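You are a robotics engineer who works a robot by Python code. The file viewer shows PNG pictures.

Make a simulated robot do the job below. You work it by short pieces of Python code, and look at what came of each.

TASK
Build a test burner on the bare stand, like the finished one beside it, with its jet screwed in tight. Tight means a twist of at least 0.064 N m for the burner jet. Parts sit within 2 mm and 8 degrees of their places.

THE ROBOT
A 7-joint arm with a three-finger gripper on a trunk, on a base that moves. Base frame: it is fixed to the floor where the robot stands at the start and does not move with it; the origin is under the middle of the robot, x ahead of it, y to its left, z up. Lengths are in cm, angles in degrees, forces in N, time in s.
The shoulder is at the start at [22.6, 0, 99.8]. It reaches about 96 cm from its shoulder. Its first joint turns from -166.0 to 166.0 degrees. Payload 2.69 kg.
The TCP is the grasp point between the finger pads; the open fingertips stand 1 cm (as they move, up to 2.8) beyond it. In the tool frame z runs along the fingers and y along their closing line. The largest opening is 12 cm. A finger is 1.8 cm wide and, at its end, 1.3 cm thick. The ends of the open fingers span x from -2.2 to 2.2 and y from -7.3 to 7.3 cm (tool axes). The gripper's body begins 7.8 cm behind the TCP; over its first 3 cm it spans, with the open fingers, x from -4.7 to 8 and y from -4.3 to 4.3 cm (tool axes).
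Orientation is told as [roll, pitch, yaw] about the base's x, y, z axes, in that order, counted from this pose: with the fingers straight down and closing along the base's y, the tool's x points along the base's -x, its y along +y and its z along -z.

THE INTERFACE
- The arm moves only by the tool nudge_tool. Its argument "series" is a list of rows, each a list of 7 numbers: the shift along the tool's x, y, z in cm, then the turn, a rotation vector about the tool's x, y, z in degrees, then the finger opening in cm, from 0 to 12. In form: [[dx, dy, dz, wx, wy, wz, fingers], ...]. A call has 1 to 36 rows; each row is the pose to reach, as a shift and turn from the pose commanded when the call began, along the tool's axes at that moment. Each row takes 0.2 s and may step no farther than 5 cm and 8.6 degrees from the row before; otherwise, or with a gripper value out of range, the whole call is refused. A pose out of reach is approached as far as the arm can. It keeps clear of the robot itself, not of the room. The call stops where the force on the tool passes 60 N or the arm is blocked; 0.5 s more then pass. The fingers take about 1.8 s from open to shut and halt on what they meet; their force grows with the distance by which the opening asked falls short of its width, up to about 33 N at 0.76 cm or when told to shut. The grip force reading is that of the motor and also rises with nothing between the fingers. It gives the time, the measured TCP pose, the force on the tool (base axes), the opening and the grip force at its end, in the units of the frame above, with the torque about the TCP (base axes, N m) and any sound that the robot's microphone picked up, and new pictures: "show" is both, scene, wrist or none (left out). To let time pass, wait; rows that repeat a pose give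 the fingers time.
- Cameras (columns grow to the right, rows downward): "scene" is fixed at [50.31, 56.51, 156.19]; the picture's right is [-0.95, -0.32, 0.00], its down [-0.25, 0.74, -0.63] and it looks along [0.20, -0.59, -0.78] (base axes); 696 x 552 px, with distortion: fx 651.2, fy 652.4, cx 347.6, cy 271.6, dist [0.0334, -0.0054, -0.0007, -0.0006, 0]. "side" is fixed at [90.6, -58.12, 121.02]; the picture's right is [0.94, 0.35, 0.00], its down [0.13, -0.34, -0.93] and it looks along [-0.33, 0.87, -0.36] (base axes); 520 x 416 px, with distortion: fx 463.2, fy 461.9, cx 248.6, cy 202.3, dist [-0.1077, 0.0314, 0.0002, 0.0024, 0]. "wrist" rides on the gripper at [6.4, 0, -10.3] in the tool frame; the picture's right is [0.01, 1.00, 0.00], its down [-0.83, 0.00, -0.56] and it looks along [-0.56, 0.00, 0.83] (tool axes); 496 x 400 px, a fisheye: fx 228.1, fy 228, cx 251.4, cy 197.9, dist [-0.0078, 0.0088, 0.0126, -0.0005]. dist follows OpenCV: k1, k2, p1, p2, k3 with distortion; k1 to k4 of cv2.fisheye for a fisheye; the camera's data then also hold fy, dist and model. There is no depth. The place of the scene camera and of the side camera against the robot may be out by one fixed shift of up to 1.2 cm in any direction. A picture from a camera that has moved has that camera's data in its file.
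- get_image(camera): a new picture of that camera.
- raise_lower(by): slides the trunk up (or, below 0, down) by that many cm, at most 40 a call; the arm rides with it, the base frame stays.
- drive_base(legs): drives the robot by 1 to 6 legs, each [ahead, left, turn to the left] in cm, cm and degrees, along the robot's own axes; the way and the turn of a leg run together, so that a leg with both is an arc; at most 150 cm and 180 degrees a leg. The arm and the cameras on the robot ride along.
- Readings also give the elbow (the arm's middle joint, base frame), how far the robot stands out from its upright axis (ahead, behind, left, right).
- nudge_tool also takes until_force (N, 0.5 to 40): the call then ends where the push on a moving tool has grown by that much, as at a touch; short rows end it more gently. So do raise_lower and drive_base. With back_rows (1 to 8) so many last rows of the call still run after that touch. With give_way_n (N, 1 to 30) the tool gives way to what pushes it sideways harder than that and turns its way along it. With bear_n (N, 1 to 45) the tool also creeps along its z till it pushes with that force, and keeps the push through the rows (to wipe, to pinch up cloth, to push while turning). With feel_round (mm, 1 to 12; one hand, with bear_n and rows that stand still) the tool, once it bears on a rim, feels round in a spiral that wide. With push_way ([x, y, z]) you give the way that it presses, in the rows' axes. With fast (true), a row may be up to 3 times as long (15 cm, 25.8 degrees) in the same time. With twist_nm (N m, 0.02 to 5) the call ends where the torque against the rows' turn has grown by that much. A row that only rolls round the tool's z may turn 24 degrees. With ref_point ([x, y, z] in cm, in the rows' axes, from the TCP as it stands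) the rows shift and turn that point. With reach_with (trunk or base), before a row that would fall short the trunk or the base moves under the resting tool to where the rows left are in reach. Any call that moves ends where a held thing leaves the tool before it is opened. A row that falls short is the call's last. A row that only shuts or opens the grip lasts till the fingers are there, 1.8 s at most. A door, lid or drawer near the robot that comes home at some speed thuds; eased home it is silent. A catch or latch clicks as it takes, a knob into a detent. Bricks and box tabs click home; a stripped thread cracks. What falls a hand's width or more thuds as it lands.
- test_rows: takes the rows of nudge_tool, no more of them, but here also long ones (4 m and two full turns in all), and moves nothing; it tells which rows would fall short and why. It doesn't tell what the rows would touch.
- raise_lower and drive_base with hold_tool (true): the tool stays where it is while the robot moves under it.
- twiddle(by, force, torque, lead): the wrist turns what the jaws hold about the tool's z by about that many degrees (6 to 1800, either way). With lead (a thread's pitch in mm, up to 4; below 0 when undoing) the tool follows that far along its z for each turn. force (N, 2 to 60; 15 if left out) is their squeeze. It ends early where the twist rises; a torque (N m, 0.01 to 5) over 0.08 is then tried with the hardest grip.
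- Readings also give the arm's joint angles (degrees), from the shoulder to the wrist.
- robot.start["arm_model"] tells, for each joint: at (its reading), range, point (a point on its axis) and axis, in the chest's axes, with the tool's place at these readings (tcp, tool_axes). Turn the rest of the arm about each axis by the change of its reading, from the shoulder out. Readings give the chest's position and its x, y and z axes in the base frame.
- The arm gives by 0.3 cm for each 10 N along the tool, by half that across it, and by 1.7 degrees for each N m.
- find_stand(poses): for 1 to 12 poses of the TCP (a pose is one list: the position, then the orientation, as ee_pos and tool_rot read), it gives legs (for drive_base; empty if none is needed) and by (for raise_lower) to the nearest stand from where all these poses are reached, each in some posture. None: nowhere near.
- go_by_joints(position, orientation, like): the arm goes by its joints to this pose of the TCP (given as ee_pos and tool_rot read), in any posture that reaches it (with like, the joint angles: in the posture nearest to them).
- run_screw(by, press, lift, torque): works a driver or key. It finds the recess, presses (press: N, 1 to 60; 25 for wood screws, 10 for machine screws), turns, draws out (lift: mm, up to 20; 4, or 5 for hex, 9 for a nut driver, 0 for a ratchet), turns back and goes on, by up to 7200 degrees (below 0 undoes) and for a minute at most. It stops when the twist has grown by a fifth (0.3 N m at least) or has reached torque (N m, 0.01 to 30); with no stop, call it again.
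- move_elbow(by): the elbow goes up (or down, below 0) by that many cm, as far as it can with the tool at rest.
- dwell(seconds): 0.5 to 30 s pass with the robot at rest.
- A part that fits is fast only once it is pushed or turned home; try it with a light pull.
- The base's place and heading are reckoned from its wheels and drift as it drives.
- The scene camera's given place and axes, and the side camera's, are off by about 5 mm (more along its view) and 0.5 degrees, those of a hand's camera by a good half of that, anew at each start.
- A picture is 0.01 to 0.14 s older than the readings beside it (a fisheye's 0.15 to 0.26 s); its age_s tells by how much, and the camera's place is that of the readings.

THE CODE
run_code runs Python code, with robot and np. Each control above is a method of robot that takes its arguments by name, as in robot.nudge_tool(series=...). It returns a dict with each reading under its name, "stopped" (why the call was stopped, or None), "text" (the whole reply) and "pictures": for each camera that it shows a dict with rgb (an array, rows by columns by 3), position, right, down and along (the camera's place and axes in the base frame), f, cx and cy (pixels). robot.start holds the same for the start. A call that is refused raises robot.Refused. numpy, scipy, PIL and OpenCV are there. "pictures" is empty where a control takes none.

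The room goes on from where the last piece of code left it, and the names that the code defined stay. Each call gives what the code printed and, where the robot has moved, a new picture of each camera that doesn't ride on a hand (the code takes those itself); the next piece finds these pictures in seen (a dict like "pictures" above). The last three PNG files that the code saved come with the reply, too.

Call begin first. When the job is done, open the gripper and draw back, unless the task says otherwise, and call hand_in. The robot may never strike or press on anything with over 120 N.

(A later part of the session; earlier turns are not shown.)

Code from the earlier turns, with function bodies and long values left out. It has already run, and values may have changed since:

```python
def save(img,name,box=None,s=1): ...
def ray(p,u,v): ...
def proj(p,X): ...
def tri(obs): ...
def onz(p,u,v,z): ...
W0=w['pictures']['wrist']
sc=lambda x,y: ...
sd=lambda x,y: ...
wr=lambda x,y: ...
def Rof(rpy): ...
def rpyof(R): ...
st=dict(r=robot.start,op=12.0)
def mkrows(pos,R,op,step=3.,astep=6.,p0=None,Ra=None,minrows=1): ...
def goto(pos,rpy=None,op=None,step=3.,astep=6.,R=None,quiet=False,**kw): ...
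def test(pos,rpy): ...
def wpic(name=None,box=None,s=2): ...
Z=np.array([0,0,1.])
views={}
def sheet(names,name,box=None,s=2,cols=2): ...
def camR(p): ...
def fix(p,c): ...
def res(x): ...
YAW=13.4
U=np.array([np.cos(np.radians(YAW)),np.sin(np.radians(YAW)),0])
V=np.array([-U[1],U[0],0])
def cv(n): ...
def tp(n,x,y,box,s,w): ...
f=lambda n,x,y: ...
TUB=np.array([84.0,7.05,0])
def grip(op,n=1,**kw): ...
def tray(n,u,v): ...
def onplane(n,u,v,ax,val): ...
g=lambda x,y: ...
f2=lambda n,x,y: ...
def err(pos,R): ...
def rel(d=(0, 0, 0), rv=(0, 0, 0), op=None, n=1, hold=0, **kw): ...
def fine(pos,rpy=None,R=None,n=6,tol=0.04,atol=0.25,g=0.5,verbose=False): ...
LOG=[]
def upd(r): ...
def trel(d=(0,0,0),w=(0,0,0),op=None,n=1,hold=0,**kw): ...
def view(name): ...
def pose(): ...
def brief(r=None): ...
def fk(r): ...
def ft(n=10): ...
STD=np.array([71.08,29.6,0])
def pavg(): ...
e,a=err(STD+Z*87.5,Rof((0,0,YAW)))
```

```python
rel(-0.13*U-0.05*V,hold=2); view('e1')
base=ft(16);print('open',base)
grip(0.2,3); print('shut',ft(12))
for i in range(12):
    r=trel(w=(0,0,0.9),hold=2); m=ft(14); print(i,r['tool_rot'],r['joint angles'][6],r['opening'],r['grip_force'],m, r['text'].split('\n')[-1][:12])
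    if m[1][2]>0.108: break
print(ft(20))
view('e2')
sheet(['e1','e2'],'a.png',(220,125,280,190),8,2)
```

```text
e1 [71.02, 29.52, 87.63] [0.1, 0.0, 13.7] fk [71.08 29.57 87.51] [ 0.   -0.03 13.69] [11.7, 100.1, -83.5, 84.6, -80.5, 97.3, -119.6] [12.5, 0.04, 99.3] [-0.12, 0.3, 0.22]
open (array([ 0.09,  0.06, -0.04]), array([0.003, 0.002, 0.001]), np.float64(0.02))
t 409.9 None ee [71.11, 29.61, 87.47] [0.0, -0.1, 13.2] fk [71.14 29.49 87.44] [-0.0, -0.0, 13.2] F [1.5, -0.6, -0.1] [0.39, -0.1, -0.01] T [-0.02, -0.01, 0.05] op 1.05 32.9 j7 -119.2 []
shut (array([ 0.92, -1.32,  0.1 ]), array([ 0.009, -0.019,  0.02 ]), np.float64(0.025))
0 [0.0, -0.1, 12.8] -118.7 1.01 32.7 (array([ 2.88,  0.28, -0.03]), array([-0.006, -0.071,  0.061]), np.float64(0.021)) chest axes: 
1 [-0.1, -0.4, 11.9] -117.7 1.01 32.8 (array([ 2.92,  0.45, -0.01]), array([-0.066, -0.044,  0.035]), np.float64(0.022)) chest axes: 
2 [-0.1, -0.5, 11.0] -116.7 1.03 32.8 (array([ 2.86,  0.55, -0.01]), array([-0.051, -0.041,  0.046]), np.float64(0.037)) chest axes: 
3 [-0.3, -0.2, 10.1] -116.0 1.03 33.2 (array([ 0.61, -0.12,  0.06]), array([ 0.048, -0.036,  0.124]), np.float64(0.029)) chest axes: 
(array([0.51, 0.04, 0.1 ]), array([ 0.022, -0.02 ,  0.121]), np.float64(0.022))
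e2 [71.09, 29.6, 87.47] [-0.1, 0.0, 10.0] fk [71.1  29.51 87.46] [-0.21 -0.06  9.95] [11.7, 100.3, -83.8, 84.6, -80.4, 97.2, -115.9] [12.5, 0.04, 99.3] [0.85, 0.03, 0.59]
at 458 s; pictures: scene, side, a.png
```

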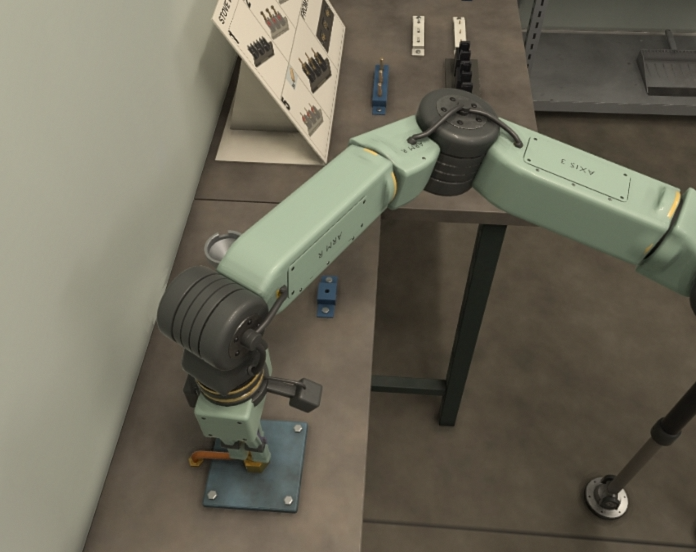

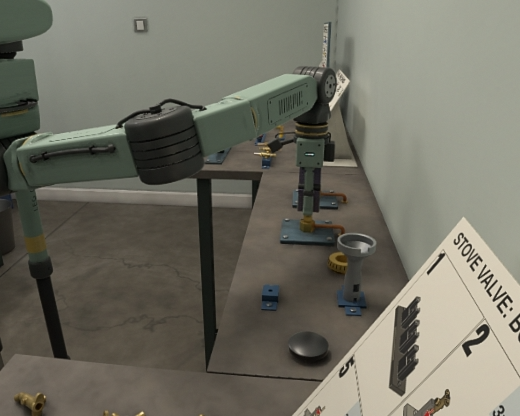

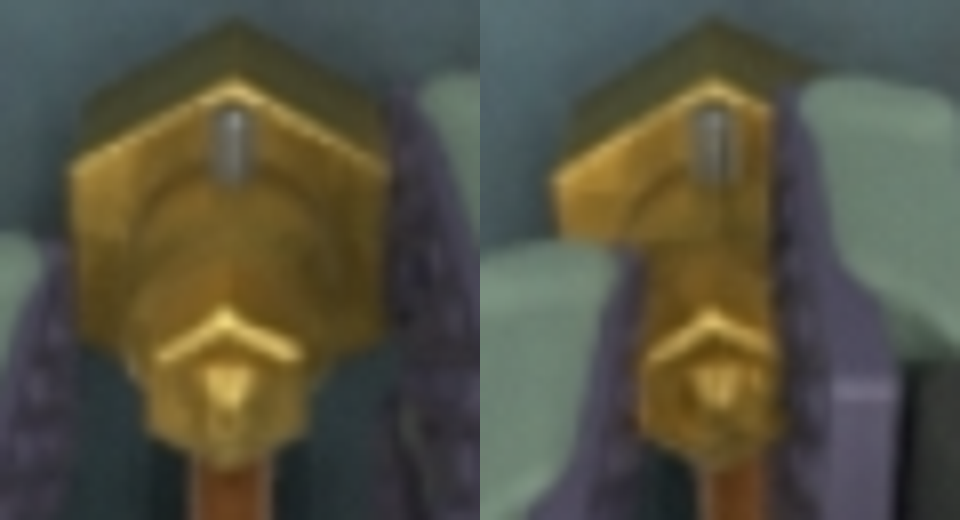

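```python
trel(w=(0,0,-2.5),n=2,hold=1); grip(3.0,2)
rel((0,0,6),n=4)
goto(STD+Z*98,(0,0,YAW),op=9,quiet=True)
goto(TUB-6*U+Z*98,(0,0,YAW),quiet=True)
goto(TUB+Z*95,(0,0,YAW),quiet=True); view('t0'); print(st['r']['elbow'])
trel(w=(0,0,60),n=6); view('t1')
save(views['t0']['rgb'],'a.png',None,2)
sheet(['t0','t1'],'b.png',(190,95,310,215),6,2)
```

```text
t 459.6 None ee [71.1, 29.61, 87.47] [-0.2, 0.1, 12.5] fk [71.11 29.5  87.45] [-0.2, -0.0, 12.5] F [0.0, 0.4, 0.4] [0.17, 0.08, -0.28] T [0.0, -0.01, 0.03] op 3.04 0.0 j7 -118.4 []
t0 [83.81, 7.38, 94.99] [0.0, -0.1, 13.7] fk [83.84  7.23 94.82] [ 0.09 -0.11 13.63] [27.0, 104.7, -80.8, 64.9, -80.2, 104.2, -153.3] [12.61, 0.03, 99.32] [-0.01, -0.12, -0.14]
[55.07, -12.76, 109.07]
t1 [83.9, 7.16, 95.23] [-0.1, -0.2, -46.6] fk [83.9   7.13 95.02] [ -0.03  -0.26 -46.5 ] [27.1, 106.7, -83.6, 64.6, -77.6, 102.7, -93.7] [12.61, 0.03, 99.32] [0.15, -0.11, -0.18]
at 468 s; pictures: scene, side, a.png, b.png
```

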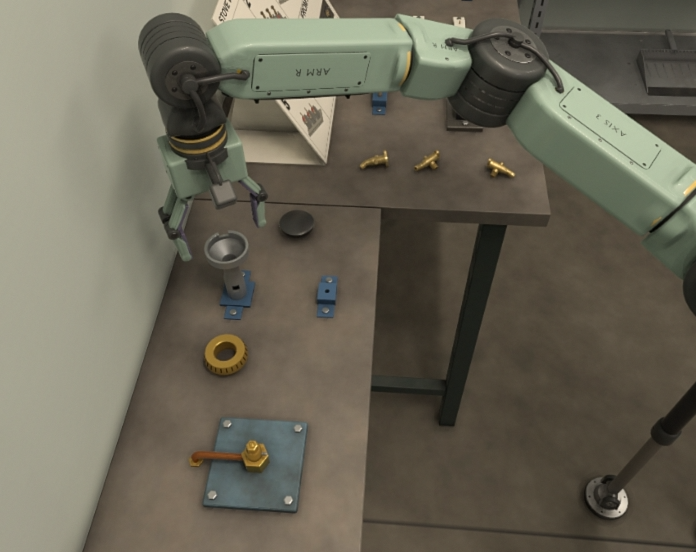

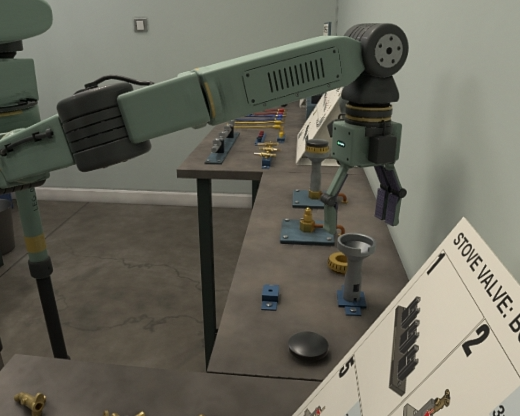

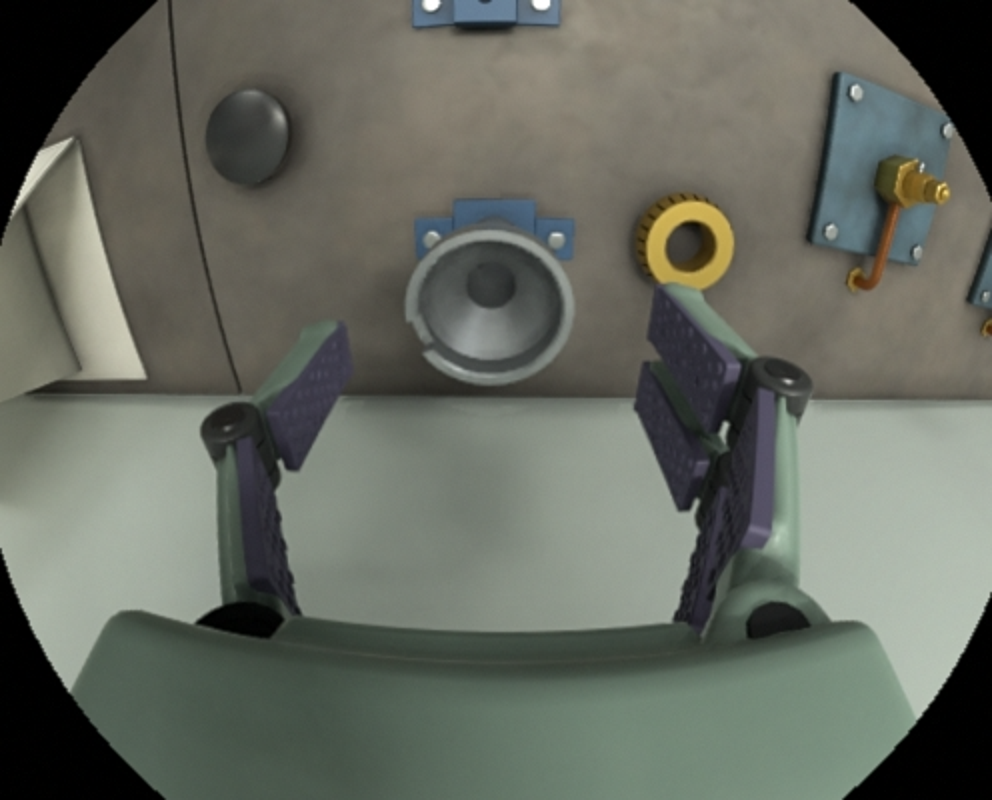

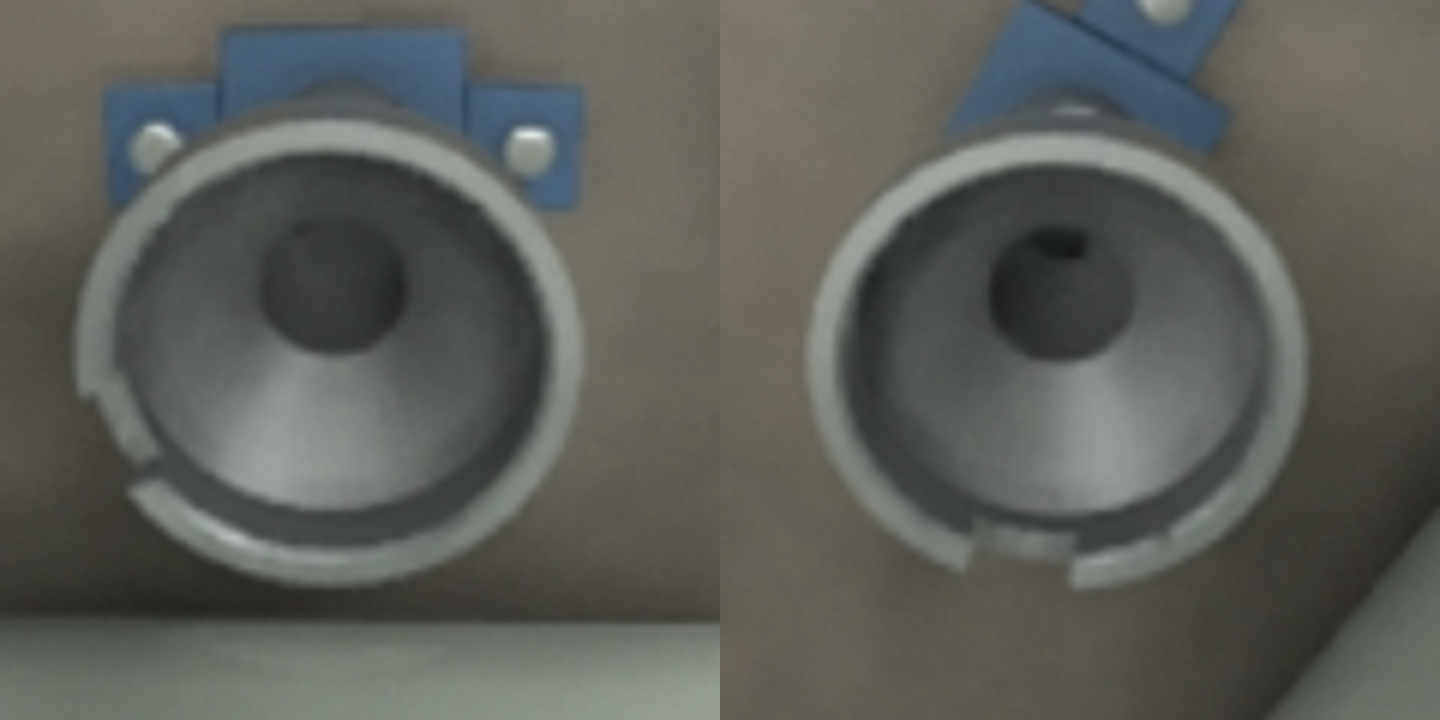

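```python
al=np.array([-np.sin(np.radians(33.85)),0.009,np.cos(np.radians(33.85))]);al/=np.linalg.norm(al)
ri=np.array([0.006,1,-0.006]);ri-=al*(ri@al);ri/=np.linalg.norm(ri);dn=np.cross(al,ri)
TC=dict(W0);TC.update(position=np.array([6.4,0.05,-10.3]),right=ri,down=dn,along=al);TC.pop('rgb')
print(dn,proj(TC,[[0,0,1.85],[0,0,4.03],[0,0,5.78]]))
def cv(n):
    p=views[n];q=dict(TC);R=p['R'];q.update(position=p['tcp']+R@TC['position'],right=R@ri,down=R@dn,along=R@al,rgb=p['rgb']);return q
def circfit(P2):
    P2=np.array(P2)[:,:2];A=np.c_[2*P2,np.ones(len(P2))];b=(P2**2).sum(1);s=np.linalg.lstsq(A,b,rcond=None)[0]
    r=np.sqrt(s[2]+s[0]**2+s[1]**2);return s[:2],r,np.std(np.linalg.norm(P2-s[:2],axis=1))
def onzf(p,u,v,z):
    o,d=ray(p,u,v);return o+d*(z-o[2])/d[2]
f=lambda n,x,y: tp(n,x,y,(190,95),6,(720,720))
pts0=[(330,118),(583,350),(335,586),(76,350),(505,180),(510,520),(152,180),(128,493),(79,392)]
pts1=[(1060,130),(1307,358),(1075,589),(807,355),(965,571),(1232,192),(885,192),(1235,523),(878,522)]
print(tri([f('t0',79,392),f('t1',965,571)]),tri([f('t0',128,493),f('t1',1073,589)]))
for z in (90.2,90.5,90.8):
    for n,pts,nn in (('t0',pts0,[(79,392),(128,493)]),('t1',pts1,[(965,571),(1073,589)])):
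        c,r_,sd1=circfit([onzf(*f(n,*q),z) for q in pts]);N=np.array([onzf(*f(n,*q),z)[:2] for q in nn]);m=N.mean(0)-c
        print(z,n,c.round(2),round(r_,2),round(sd1,3),'notch az',np.degrees(np.arctan2(m[1],m[0])).round(1),'w',np.linalg.norm(N[0]-N[1]).round(2))
```

```text
[-0.83048935  0.00164074 -0.55703209] [[248.56270142 173.73422421]
 [248.70141606 158.97049342]
 [248.79427389 149.57382436]]
(array([84.79,  4.13, 90.55]), [0.02, 0.02]) (array([85.93,  4.94, 90.66]), [0.02, 0.02])
90.2 t0 [83.95  6.99] 3.05 0.017 notch az -57.1 w 1.49
90.2 t1 [83.91  6.79] 3.06 0.017 notch az -56.5 w 1.44
90.5 t0 [83.82  6.96] 2.99 0.017 notch az -57.1 w 1.46
90.5 t1 [83.82  6.89] 3.0 0.017 notch az -56.5 w 1.41
90.8 t0 [83.7   6.94] 2.93 0.016 notch az -57.1 w 1.43
90.8 t1 [83.73  7.  ] 2.94 0.017 notch az -56.5 w 1.38
at 468 s; pictures: none, as the robot has not moved
```

```python
TUB=np.array([83.8,6.94,0]);GY=-236.8
goto(TUB-8*U+Z*97,(0,0,-46.6),quiet=True)
trel(w=(0,0,190.2),n=14); brief()
goto(TUB+Z*95,(0,0,GY),quiet=True,step=2); view('t2'); print(st['r']['elbow'])
save(views['t2']['rgb'],'a.png',None,2)
sheet(['t2'],'b.png',(190,95,310,215),6,1)
```

```text
t 472.0 None ee [76.01, 5.01, 96.94] [-0.1, 0.1, 123.2] fk [75.99  4.94 96.76] [-0.1, 0.2, 123.2] F [-0.1, 0.2, 1.1] None T [-0.05, -0.05, -0.01] op 9.05 0.1 j7 104.5 []
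t2 [83.82, 7.01, 95.09] [-0.1, 0.0, 123.2] fk [83.86  7.03 94.97] [ -0.12  -0.08 123.21] [27.6, 110.3, -89.3, 64.7, -71.7, 99.0, 95.5] [12.61, 0.03, 99.33] [0.38, 0.09, -0.34]
[54.04, -12.56, 111.98]
at 474 s; pictures: scene, side, a.png, b.png
```

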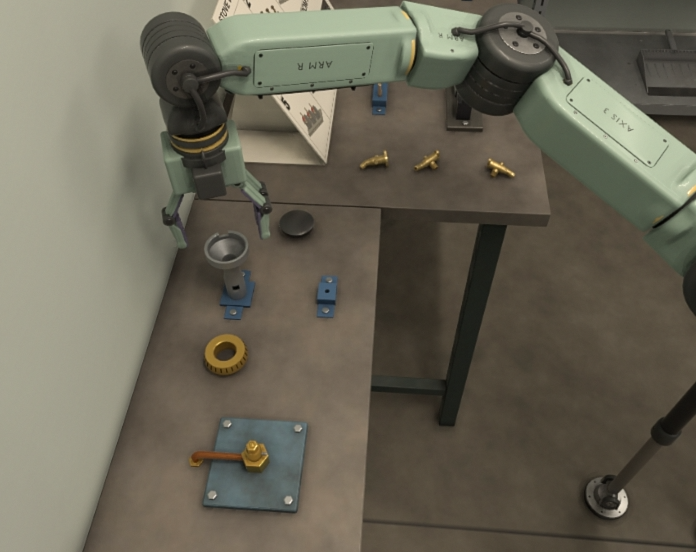

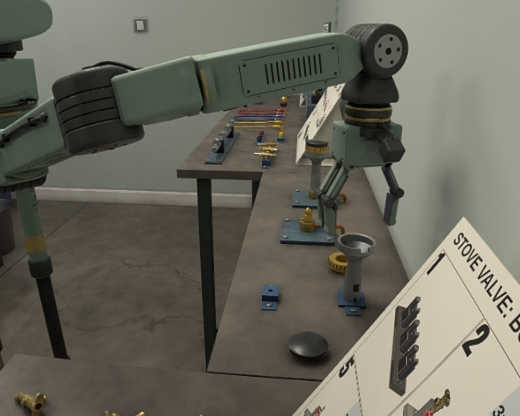

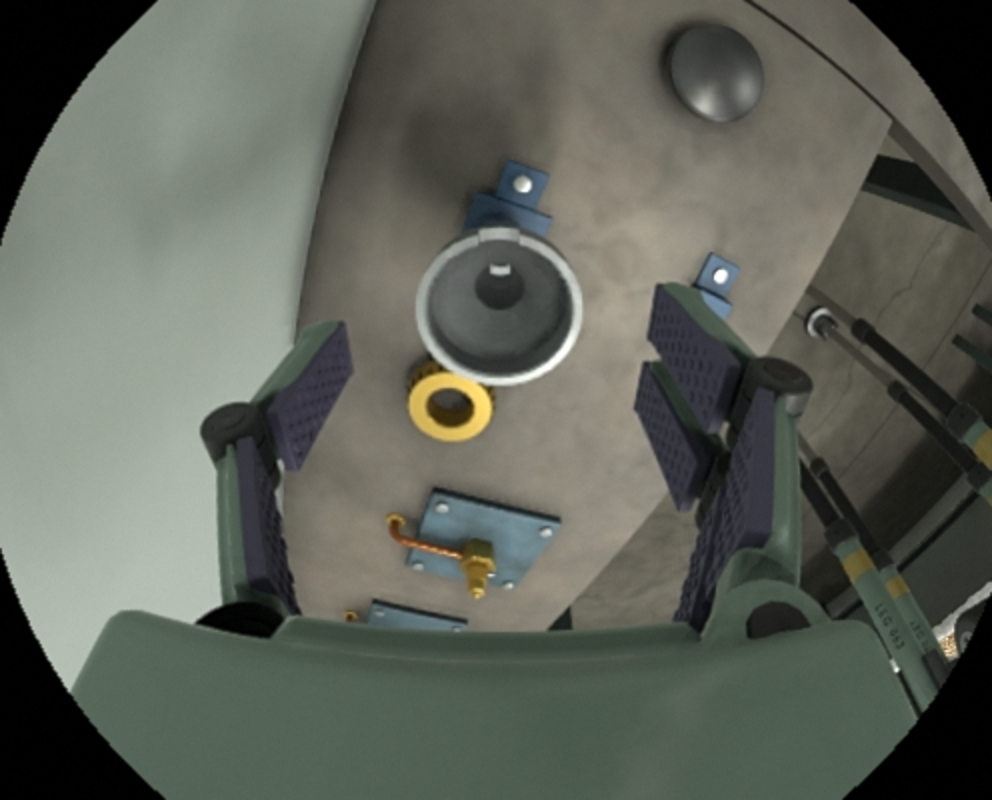

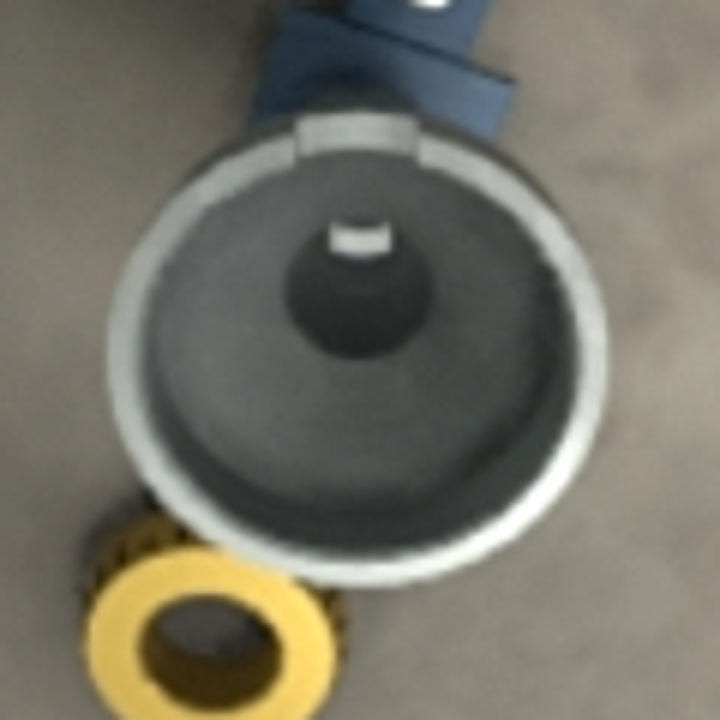

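```python
def tcirc(pts,box,s,w_,r0,nn=None):
    # circle of known radius, square to the tool's z: centre in the tool frame
    def at(z): return [onzf(TC,box[0]+(x%w_[0])/s-.5,box[1]+(y%w_[1])/s-.5,z) for x,y in pts]
    c,r_,_=circfit(at(2.0));z=-10.3+12.3*r0/r_;c,r_,sd1=circfit(at(z))
    o=dict(c=np.r_[c,z].round(3),sd=round(sd1,3))
    if nn:
        N=np.array([onzf(TC,box[0]+(x%w_[0])/s-.5,box[1]+(y%w_[1])/s-.5,z)[:2] for x,y in nn]);m=N.mean(0)-c
        o['az']=np.degrees(np.arctan2(m[1],m[0])).round(1)
    return o
o=tcirc([(107,355),(608,355),(360,588),(296,135),(420,135),(180,195),(535,192),(180,520),(535,522)],(190,95),6,(720,720),2.98,[(296,135),(420,135)]);print(o)
trel((o['c'][0],o['c'][1],1.5),op=7.6,n=3,hold=2)
trel((0,0,o['c'][2]-1.5-0.7),n=8,hold=2,until_force=4); brief()
view('t3')
sheet(['t3'],'b.png',(160,100,340,280),5,1)
```

```text
{'c': array([-0.054,  0.032,  4.521]), 'sd': np.float64(0.01), 'az': np.float64(-0.2)}
t 477.2 None ee [83.87, 7.18, 91.13] [-0.1, 0.0, 123.2] fk [83.81  7.07 91.08] [-0.0, 0.0, 123.2] F [0.3, -0.7, 0.6] [0.39, 0.15, 0.01] T [-0.01, -0.01, 0.02] op 7.66 0.1 j7 97.1 []
t3 [83.86, 7.18, 91.15] [-0.1, 0.0, 123.2] fk [83.81  7.07 91.08] [ -0.02   0.04 123.19] [28.8, 107.7, -90.9, 68.4, -73.2, 95.6, 97.1] [12.61, 0.03, 99.33] [-0.21, 0.2, -0.23]
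at 478 s; pictures: scene, side, b.png
```

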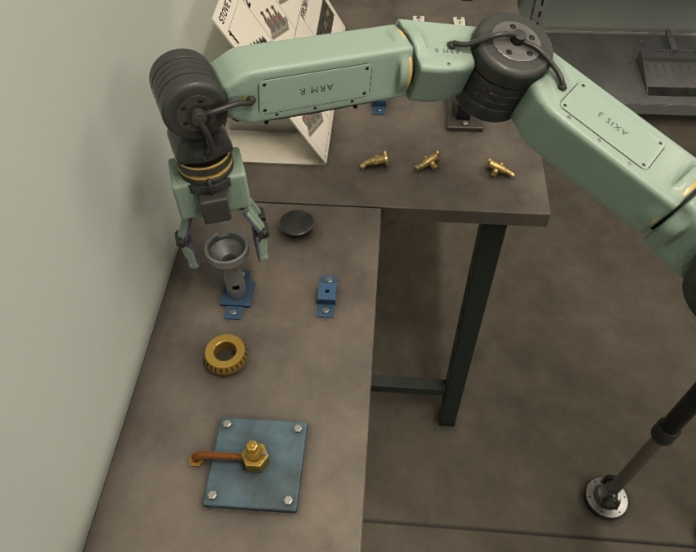

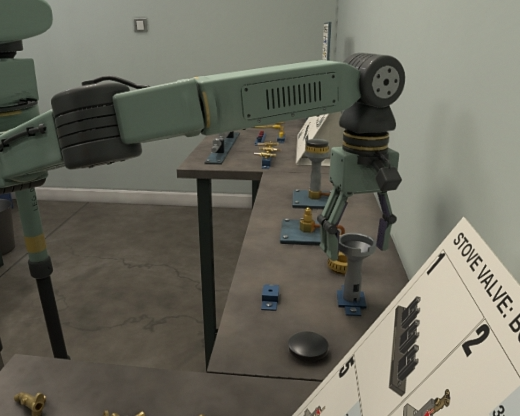

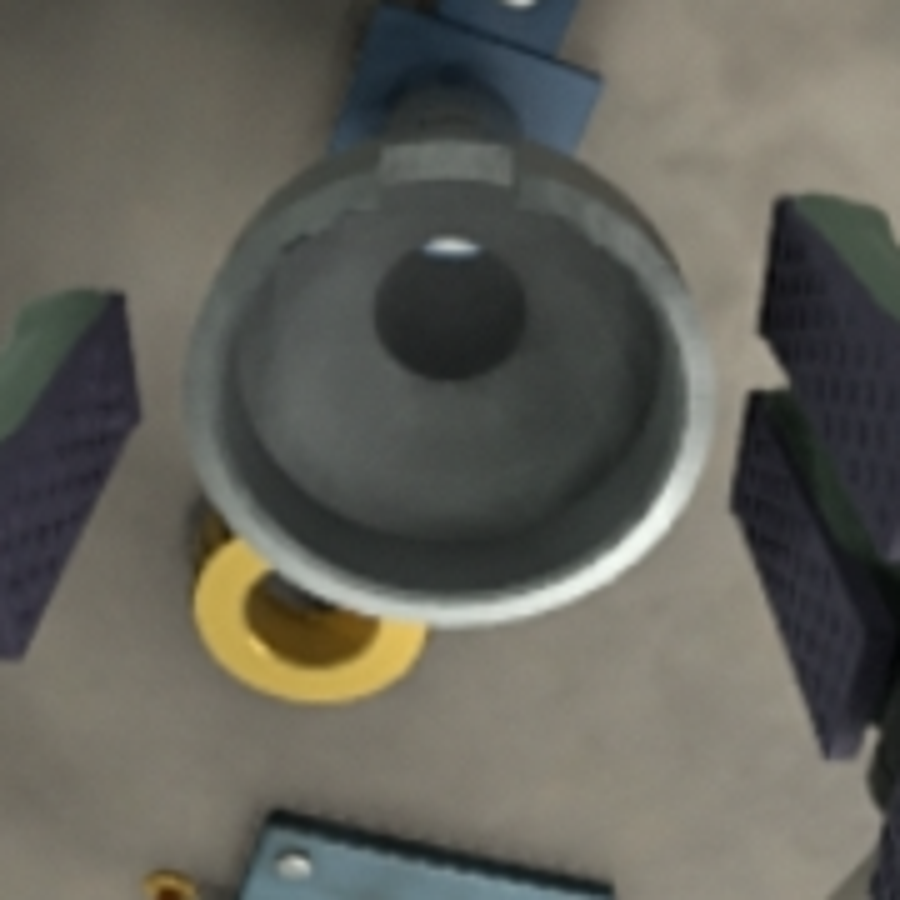

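```python
o=tcirc([(184,395),(714,395),(450,628),(380,172),(517,174),(258,235),(642,237),(262,558),(640,560)],(160,100),5,(900,900),2.98,[(380,172),(517,174)]);print(o)
trel((o['c'][0]*.7,o['c'][1]*.7,0),hold=1)
grip(6.4); grip(5.8,2); grip(5.35,3); print(ft(3))
view('t4'); ZT=pose()[0][2]
r=rel((0,0,0.6),n=6,hold=2,until_force=8); brief()
if not r['stopped']:
    r=rel((0,0,3.4),n=17,hold=2,until_force=8); brief()
view('t5')
sheet(['t4','t5'],'b.png',(160,90,340,270),4,2)
sd_=robot.get_image(camera='side')['pictures']['side'];save(sd_['rgb'],'c.png',(310,190,400,325),7)
```

```text
{'c': array([-0.004,  0.055,  0.622]), 'sd': np.float64(0.014), 'az': np.float64(-0.4)}
t 479.0 None ee [83.8, 7.18, 91.26] [-0.1, 0.0, 123.2] fk [83.73  7.08 91.08] [-0.1, -0.1, 123.2] F [-0.4, 0.2, -1.3] [-0.14, 0.06, -0.04] T [0.01, -0.01, 0.01] op 6.43 0.0 j7 97.2 []
t 479.8 None ee [83.8, 7.18, 91.26] [-0.1, 0.0, 123.2] fk [83.73  7.08 91.08] [-0.1, -0.1, 123.2] F [-0.2, 0.0, 0.2] [-0.01, -0.07, -0.3] T [-0.04, -0.02, -0.02] op 5.85 0.1 j7 97.2 []
t 481.0 None ee [83.8, 7.19, 91.27] [0.0, 0.0, 123.2] fk [83.7   7.05 91.08] [-0.0, -0.1, 123.2] F [0.2, -0.1, 0.3] [0.42, -0.2, 0.16] T [0.0, -0.01, -0.01] op 5.71 9.9 j7 97.2 []
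(array([-0.09,  0.34,  0.51]), array([-0.003, -0.007,  0.013]), np.float64(0.021))
t4 [83.8, 7.19, 91.27] [0.0, 0.0, 123.2] fk [83.7   7.05 91.08] [ -0.01  -0.07 123.22] [29.0, 107.7, -90.8, 68.7, -73.1, 95.6, 97.2] [12.61, 0.03, 99.33] [-0.3, 0.4, -0.01]
t 484.9 None ee [83.78, 7.18, 92.01] [-0.1, -0.1, 123.2] fk [83.67  7.1  91.79] [-0.0, -0.0, 123.3] F [0.2, -0.3, -0.9] [0.09, 0.1, -0.47] T [0.0, -0.03, 0.0] op 5.71 10.0 j7 97.0 []
t 488.9 None ee [83.72, 6.96, 95.39] [0.0, -0.1, 123.2] fk [83.68  7.1  95.18] [-0.0, -0.1, 123.2] F [-0.5, 0.2, -0.7] [0.07, -0.01, -0.65] T [-0.01, -0.01, -0.01] op 5.71 10.0 j7 95.7 []
t5 [83.72, 6.96, 95.38] [0.0, 0.0, 123.2] fk [83.68  7.1  95.18] [ -0.04  -0.05 123.24] [27.7, 110.6, -89.3, 65.0, -71.4, 99.1, 95.7] [12.62, 0.03, 99.33] [0.08, -0.29, -0.9]
at 489 s; pictures: scene, side, b.png, c.png
```

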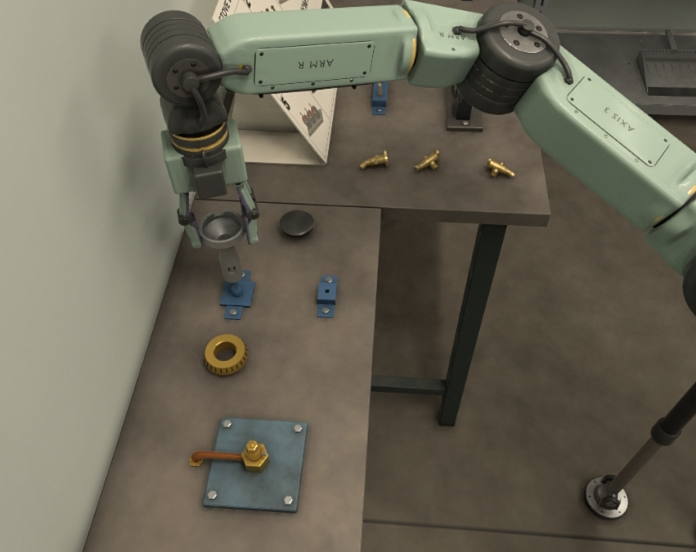

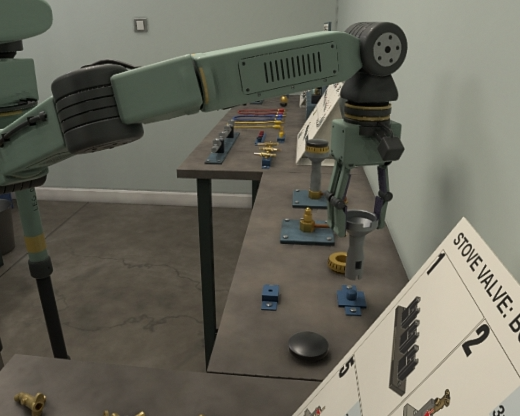

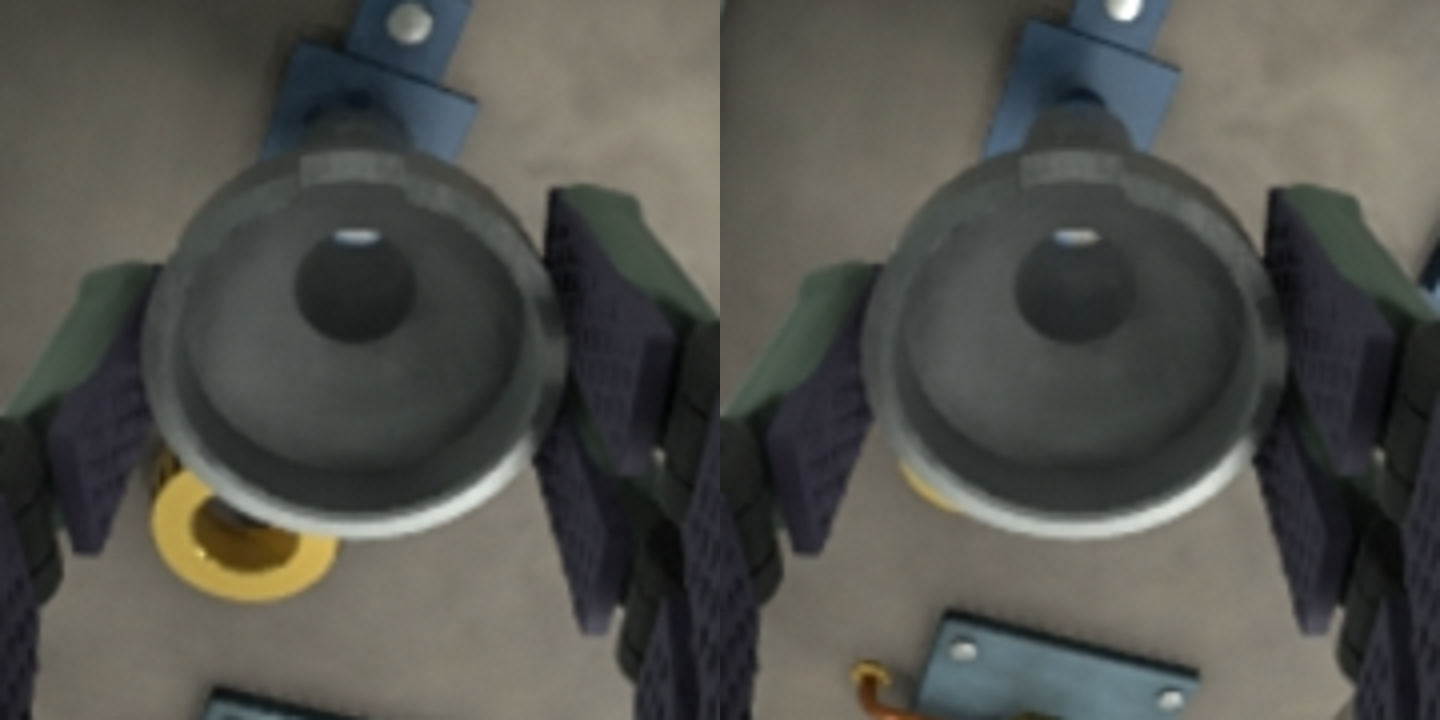

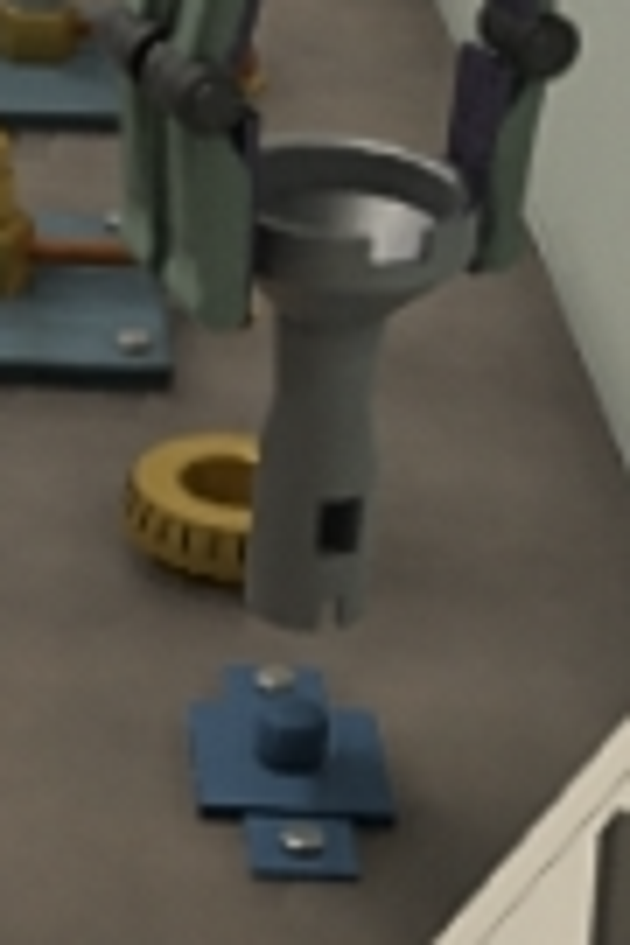

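```python
grip(5.0,3)
rel((0,0,4.5),n=4)
goto(np.array([73,14,100.]),(0,0,GY),quiet=True,step=2)
trel(w=(0,0,-250.2),n=24); brief()
goto(STD+Z*99,(0,0,YAW),quiet=True,step=2)
e,a=err(STD+Z*98.2,Rof((0,0,YAW)));rel(e,a*.7,n=3,hold=2)
view('t6')
sheet(['t6'],'b.png',(160,60,340,270),5,1)
sd_=robot.get_image(camera='side')['pictures']['side'];save(sd_['rgb'],'c.png',(270,120,350,250),8)
scn=robot.get_image(camera='scene')['pictures']['scene'];save(scn['rgb'],'a.png',(180,350,320,520),6)
```

```text
t 490.4 None ee [83.73, 6.95, 95.4] [0.0, -0.1, 123.2] fk [83.71  7.06 95.2 ] [-0.1, -0.1, 123.2] F [-0.4, 0.9, -0.9] [0.06, -0.1, -1.07] T [0.01, 0.03, 0.01] op 5.71 25.3 j7 95.6 []
t 498.7 None ee [73.01, 13.91, 100.22] [-0.1, 0.3, 13.3] fk [ 72.95  13.9  100.11] [-0.0, 0.2, 13.3] F [0.0, -0.2, -0.6] None T [0.0, 0.01, 0.04] op 5.71 25.0 j7 -132.6 []
t6 [71.1, 29.49, 98.25] [-0.1, -0.2, 13.8] fk [71.12 29.57 98.18] [-0.14 -0.28 13.91] [9.2, 109.3, -79.2, 76.1, -73.6, 104.5, -123.1] [12.64, 0.02, 99.15] [0.29, -0.24, -0.89]
at 502 s; pictures: scene, side, b.png, c.png, a.png
```

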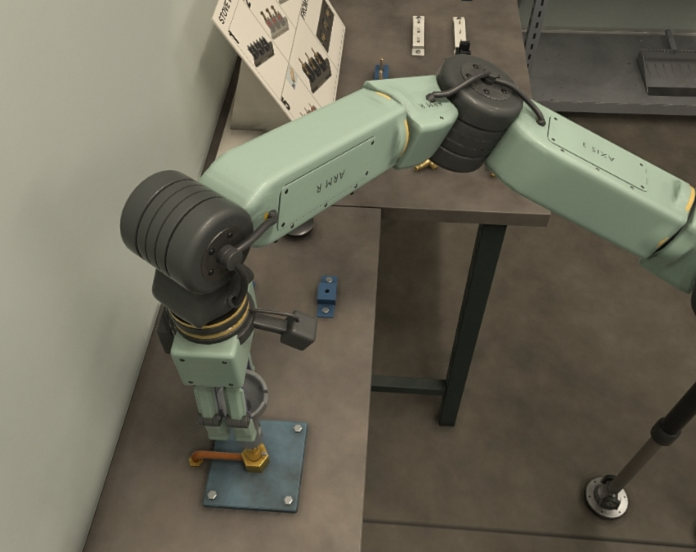

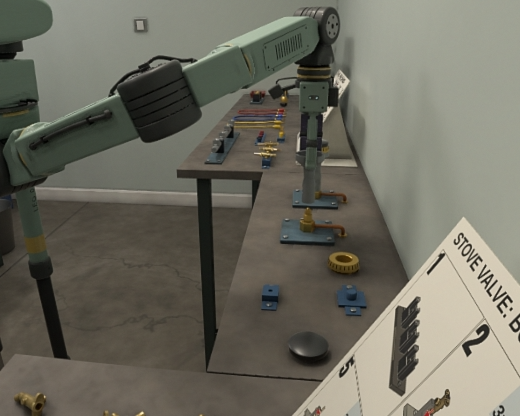

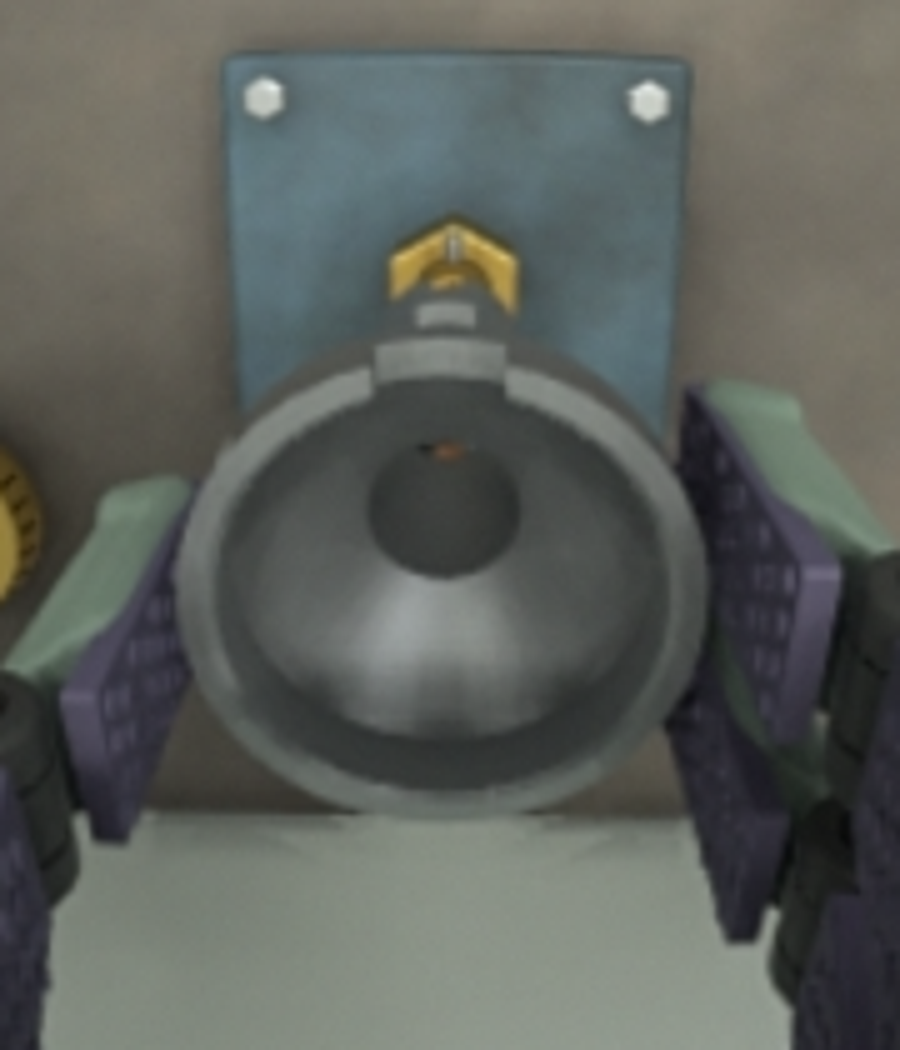

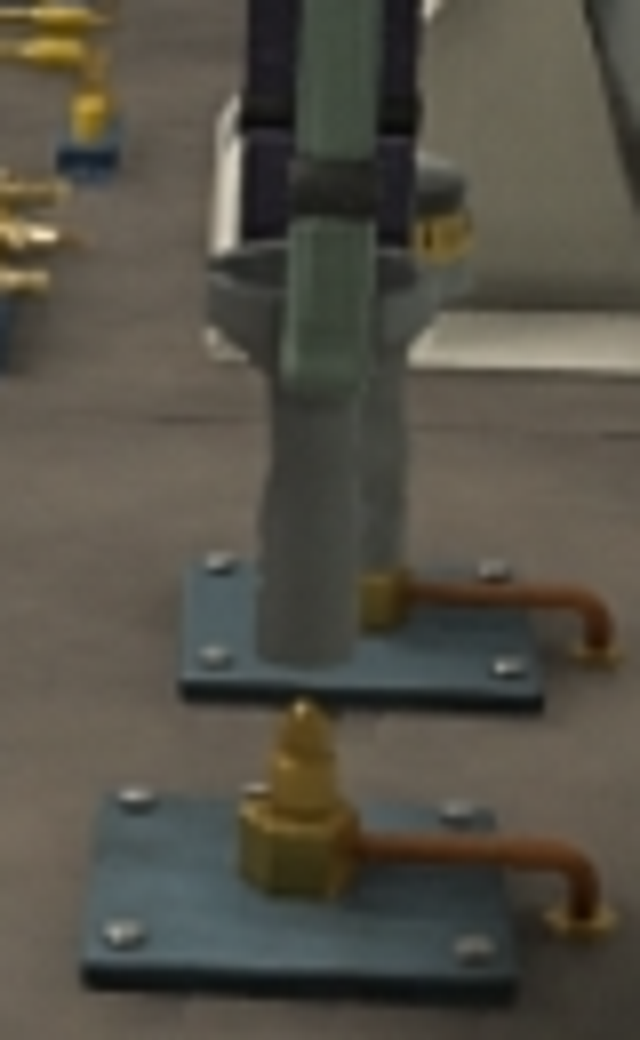

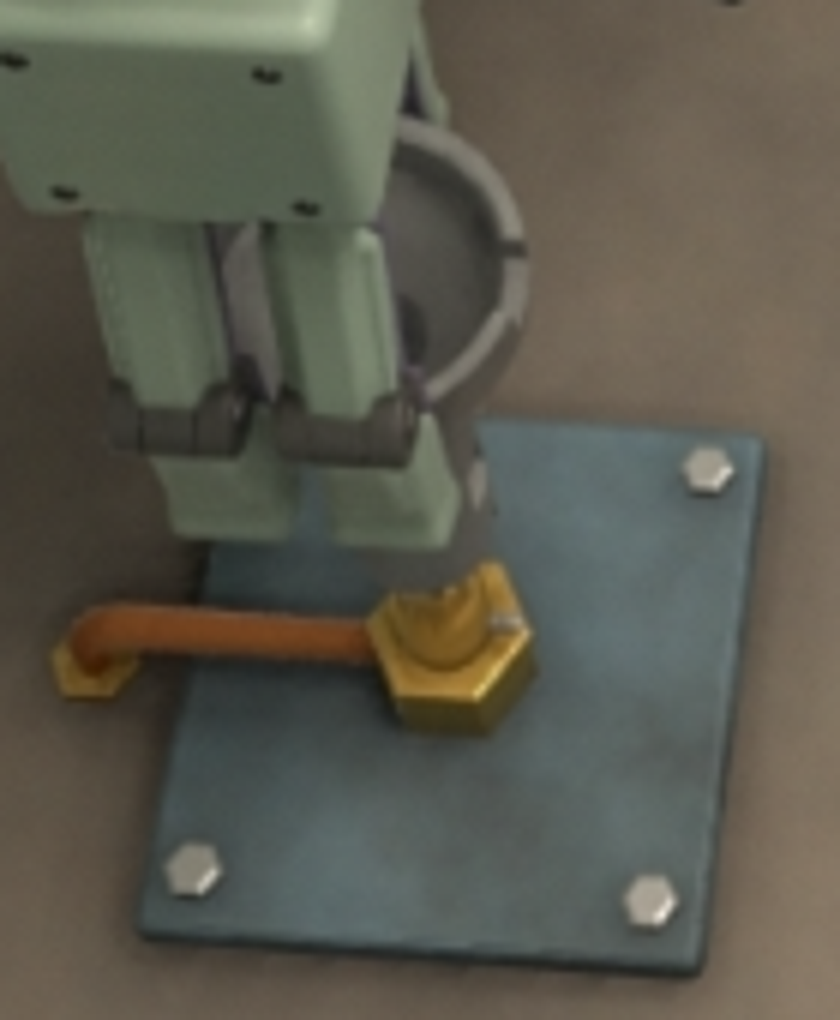

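```python
def bolts(p1,p2,box,s):
    at=lambda z:[onzf(TC,box[0]+x/s-.5,box[1]+y/s-.5,z) for x,y in (p1,p2)]
    a,b=at(10);z=-10.3+20.3*9.0/np.linalg.norm(a-b);a,b=at(z)
    d=(b-a)/9.0;c=(a+b)/2+4.5*np.array([-d[1],d[0],0]);return c.round(2),np.degrees(np.arctan2(-d[0],d[1])).round(2)
print(bolts((264,98),(649,102),(160,60),5))
print(onzf(TC,160+453/5-.5,60+223/5-.5,15.1), onzf(TC,160+447/5-.5,60+286/5-.5,10.9))
print(tcirc([(177,580),(708,580),(443,820),(374,366),(507,368),(250,425),(638,428),(250,745),(637,747)],(160,60),5,(900,1050),2.9,[(374,366),(507,368)]))
trel((0,0.1,2.0),n=10,hold=2,until_force=3); brief()
view('t7')
sheet(['t7'],'b.png',(205,70,295,160),10,1)
sd_=robot.get_image(camera='side')['pictures']['side'];save(sd_['rgb'],'c.png',(280,170,340,250),10)
```

```text
(array([ 0.07,  0.15, 17.28]), np.float64(0.34))
[ 1.80455133  0.10279856 15.1       ] [ 1.337995   -0.01270139 10.9       ]
{'c': array([ 0.234, -0.023,  0.397]), 'sd': np.float64(0.023), 'az': np.float64(-0.4)}
t 504.8 None ee [71.01, 29.73, 96.14] [-0.1, -0.2, 13.8] fk [71.16 29.71 96.18] [-0.1, -0.2, 13.8] F [0.1, -0.3, -1.4] [-0.05, 0.03, -1.01] T [0.03, -0.01, 0.01] op 5.71 25.1 j7 -122.3 []
t7 [71.01, 29.74, 96.16] [-0.1, -0.2, 13.8] fk [71.16 29.71 96.18] [-0.15 -0.2  13.78] [9.6, 107.8, -80.2, 77.8, -74.5, 102.9, -122.3] [12.64, 0.02, 99.15] [-0.15, 0.28, -0.94]
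at 505 s; pictures: scene, side, b.png, c.png
```

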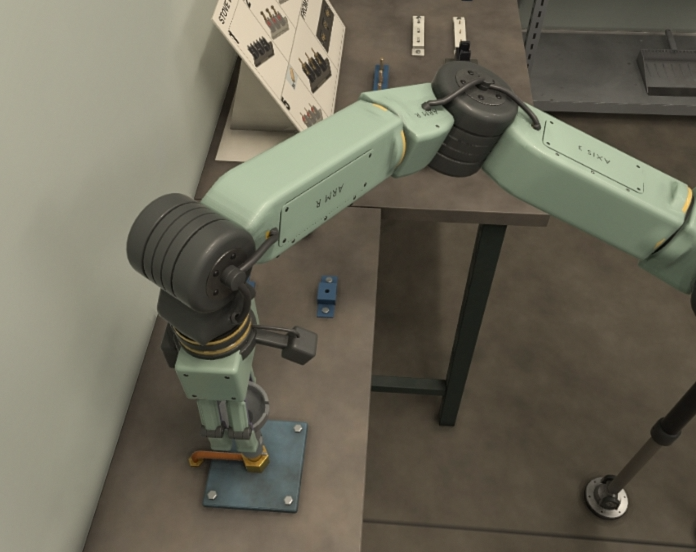

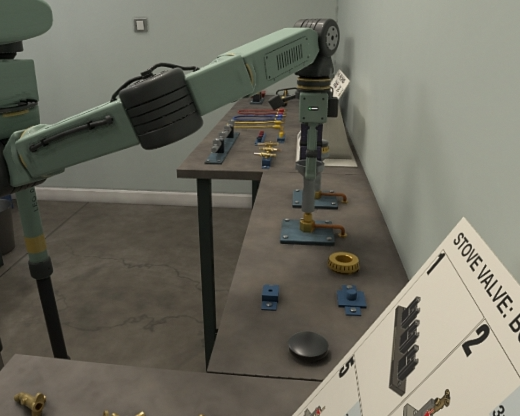

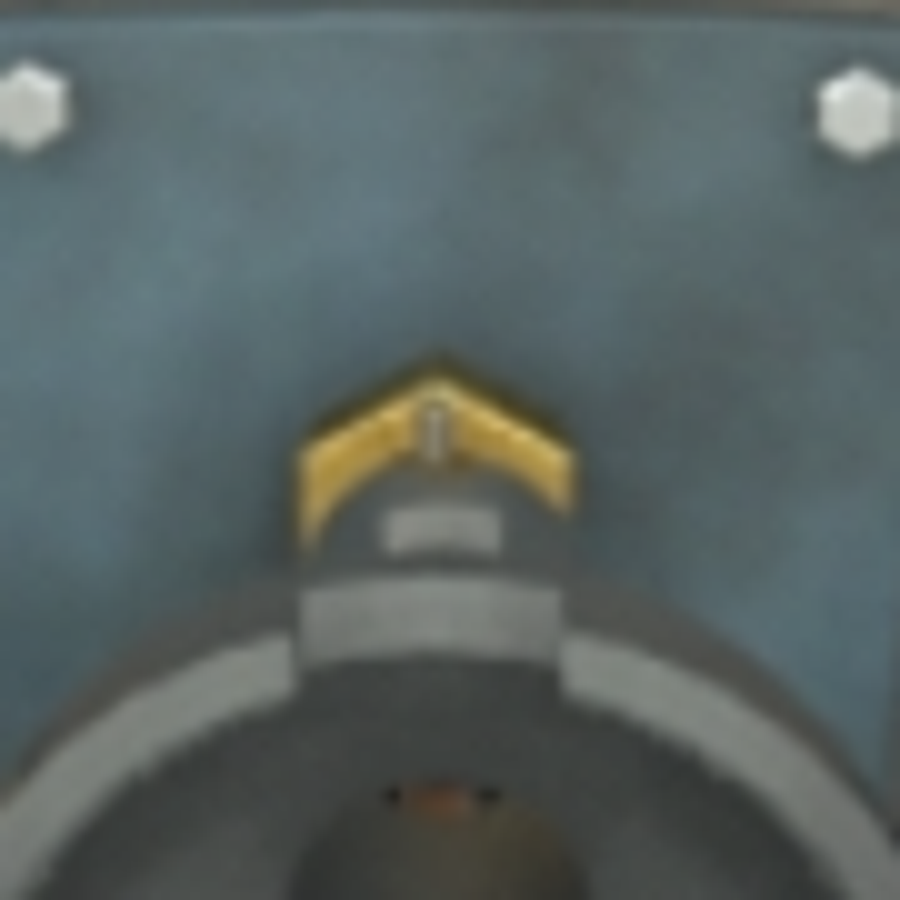

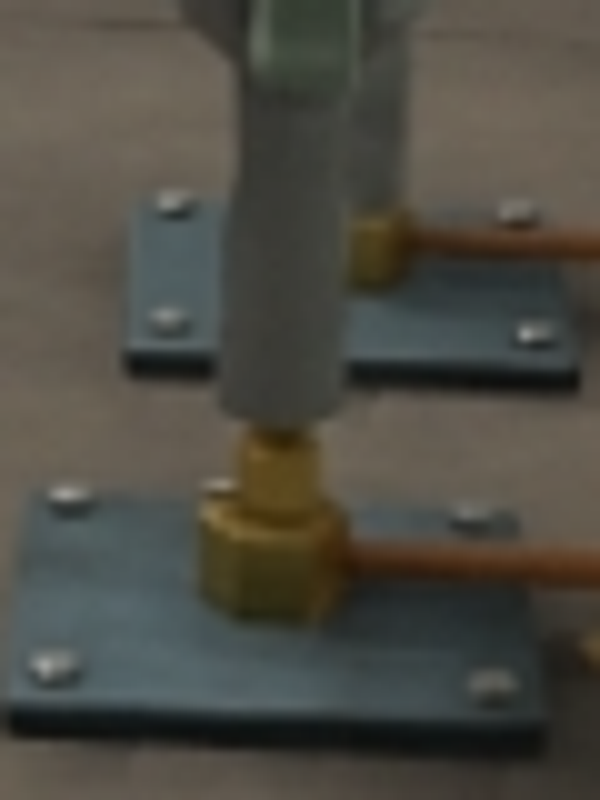

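```python
trel((0,-0.04,0),hold=1)
r=trel((0,0,3.0),n=36,until_force=4); brief()
view('t8')
sheet(['t8'],'b.png',(205,70,295,160),10,1)
sd_=robot.get_image(camera='side')['pictures']['side'];save(sd_['rgb'],'c.png',(280,170,340,250),10)
```

```text
t 512.9 stopped in row 32: the force on the tool changed by as much as was asked; the commanded pose now lies on the row's line, as far along as the tool got ee [71.12, 29.6, 93.72] [-0.1, -0.2, 13.8] fk [71.2  29.67 93.76] [-0.1, -0.3, 13.8] F [0.6, 1.0, 0.1] None T [-0.02, 0.01, 0.01] op 5.71 24.8 j7 -121.5 []
t8 [71.12, 29.6, 93.72] [-0.1, -0.2, 13.8] fk [71.16 29.69 93.76] [-0.06 -0.25 13.79] [10.4, 106.0, -81.3, 80.1, -75.7, 100.9, -121.5] [12.64, 0.02, 99.15] [-0.05, 0.11, 0.21]
at 513 s; pictures: scene, side, b.png, c.png
```

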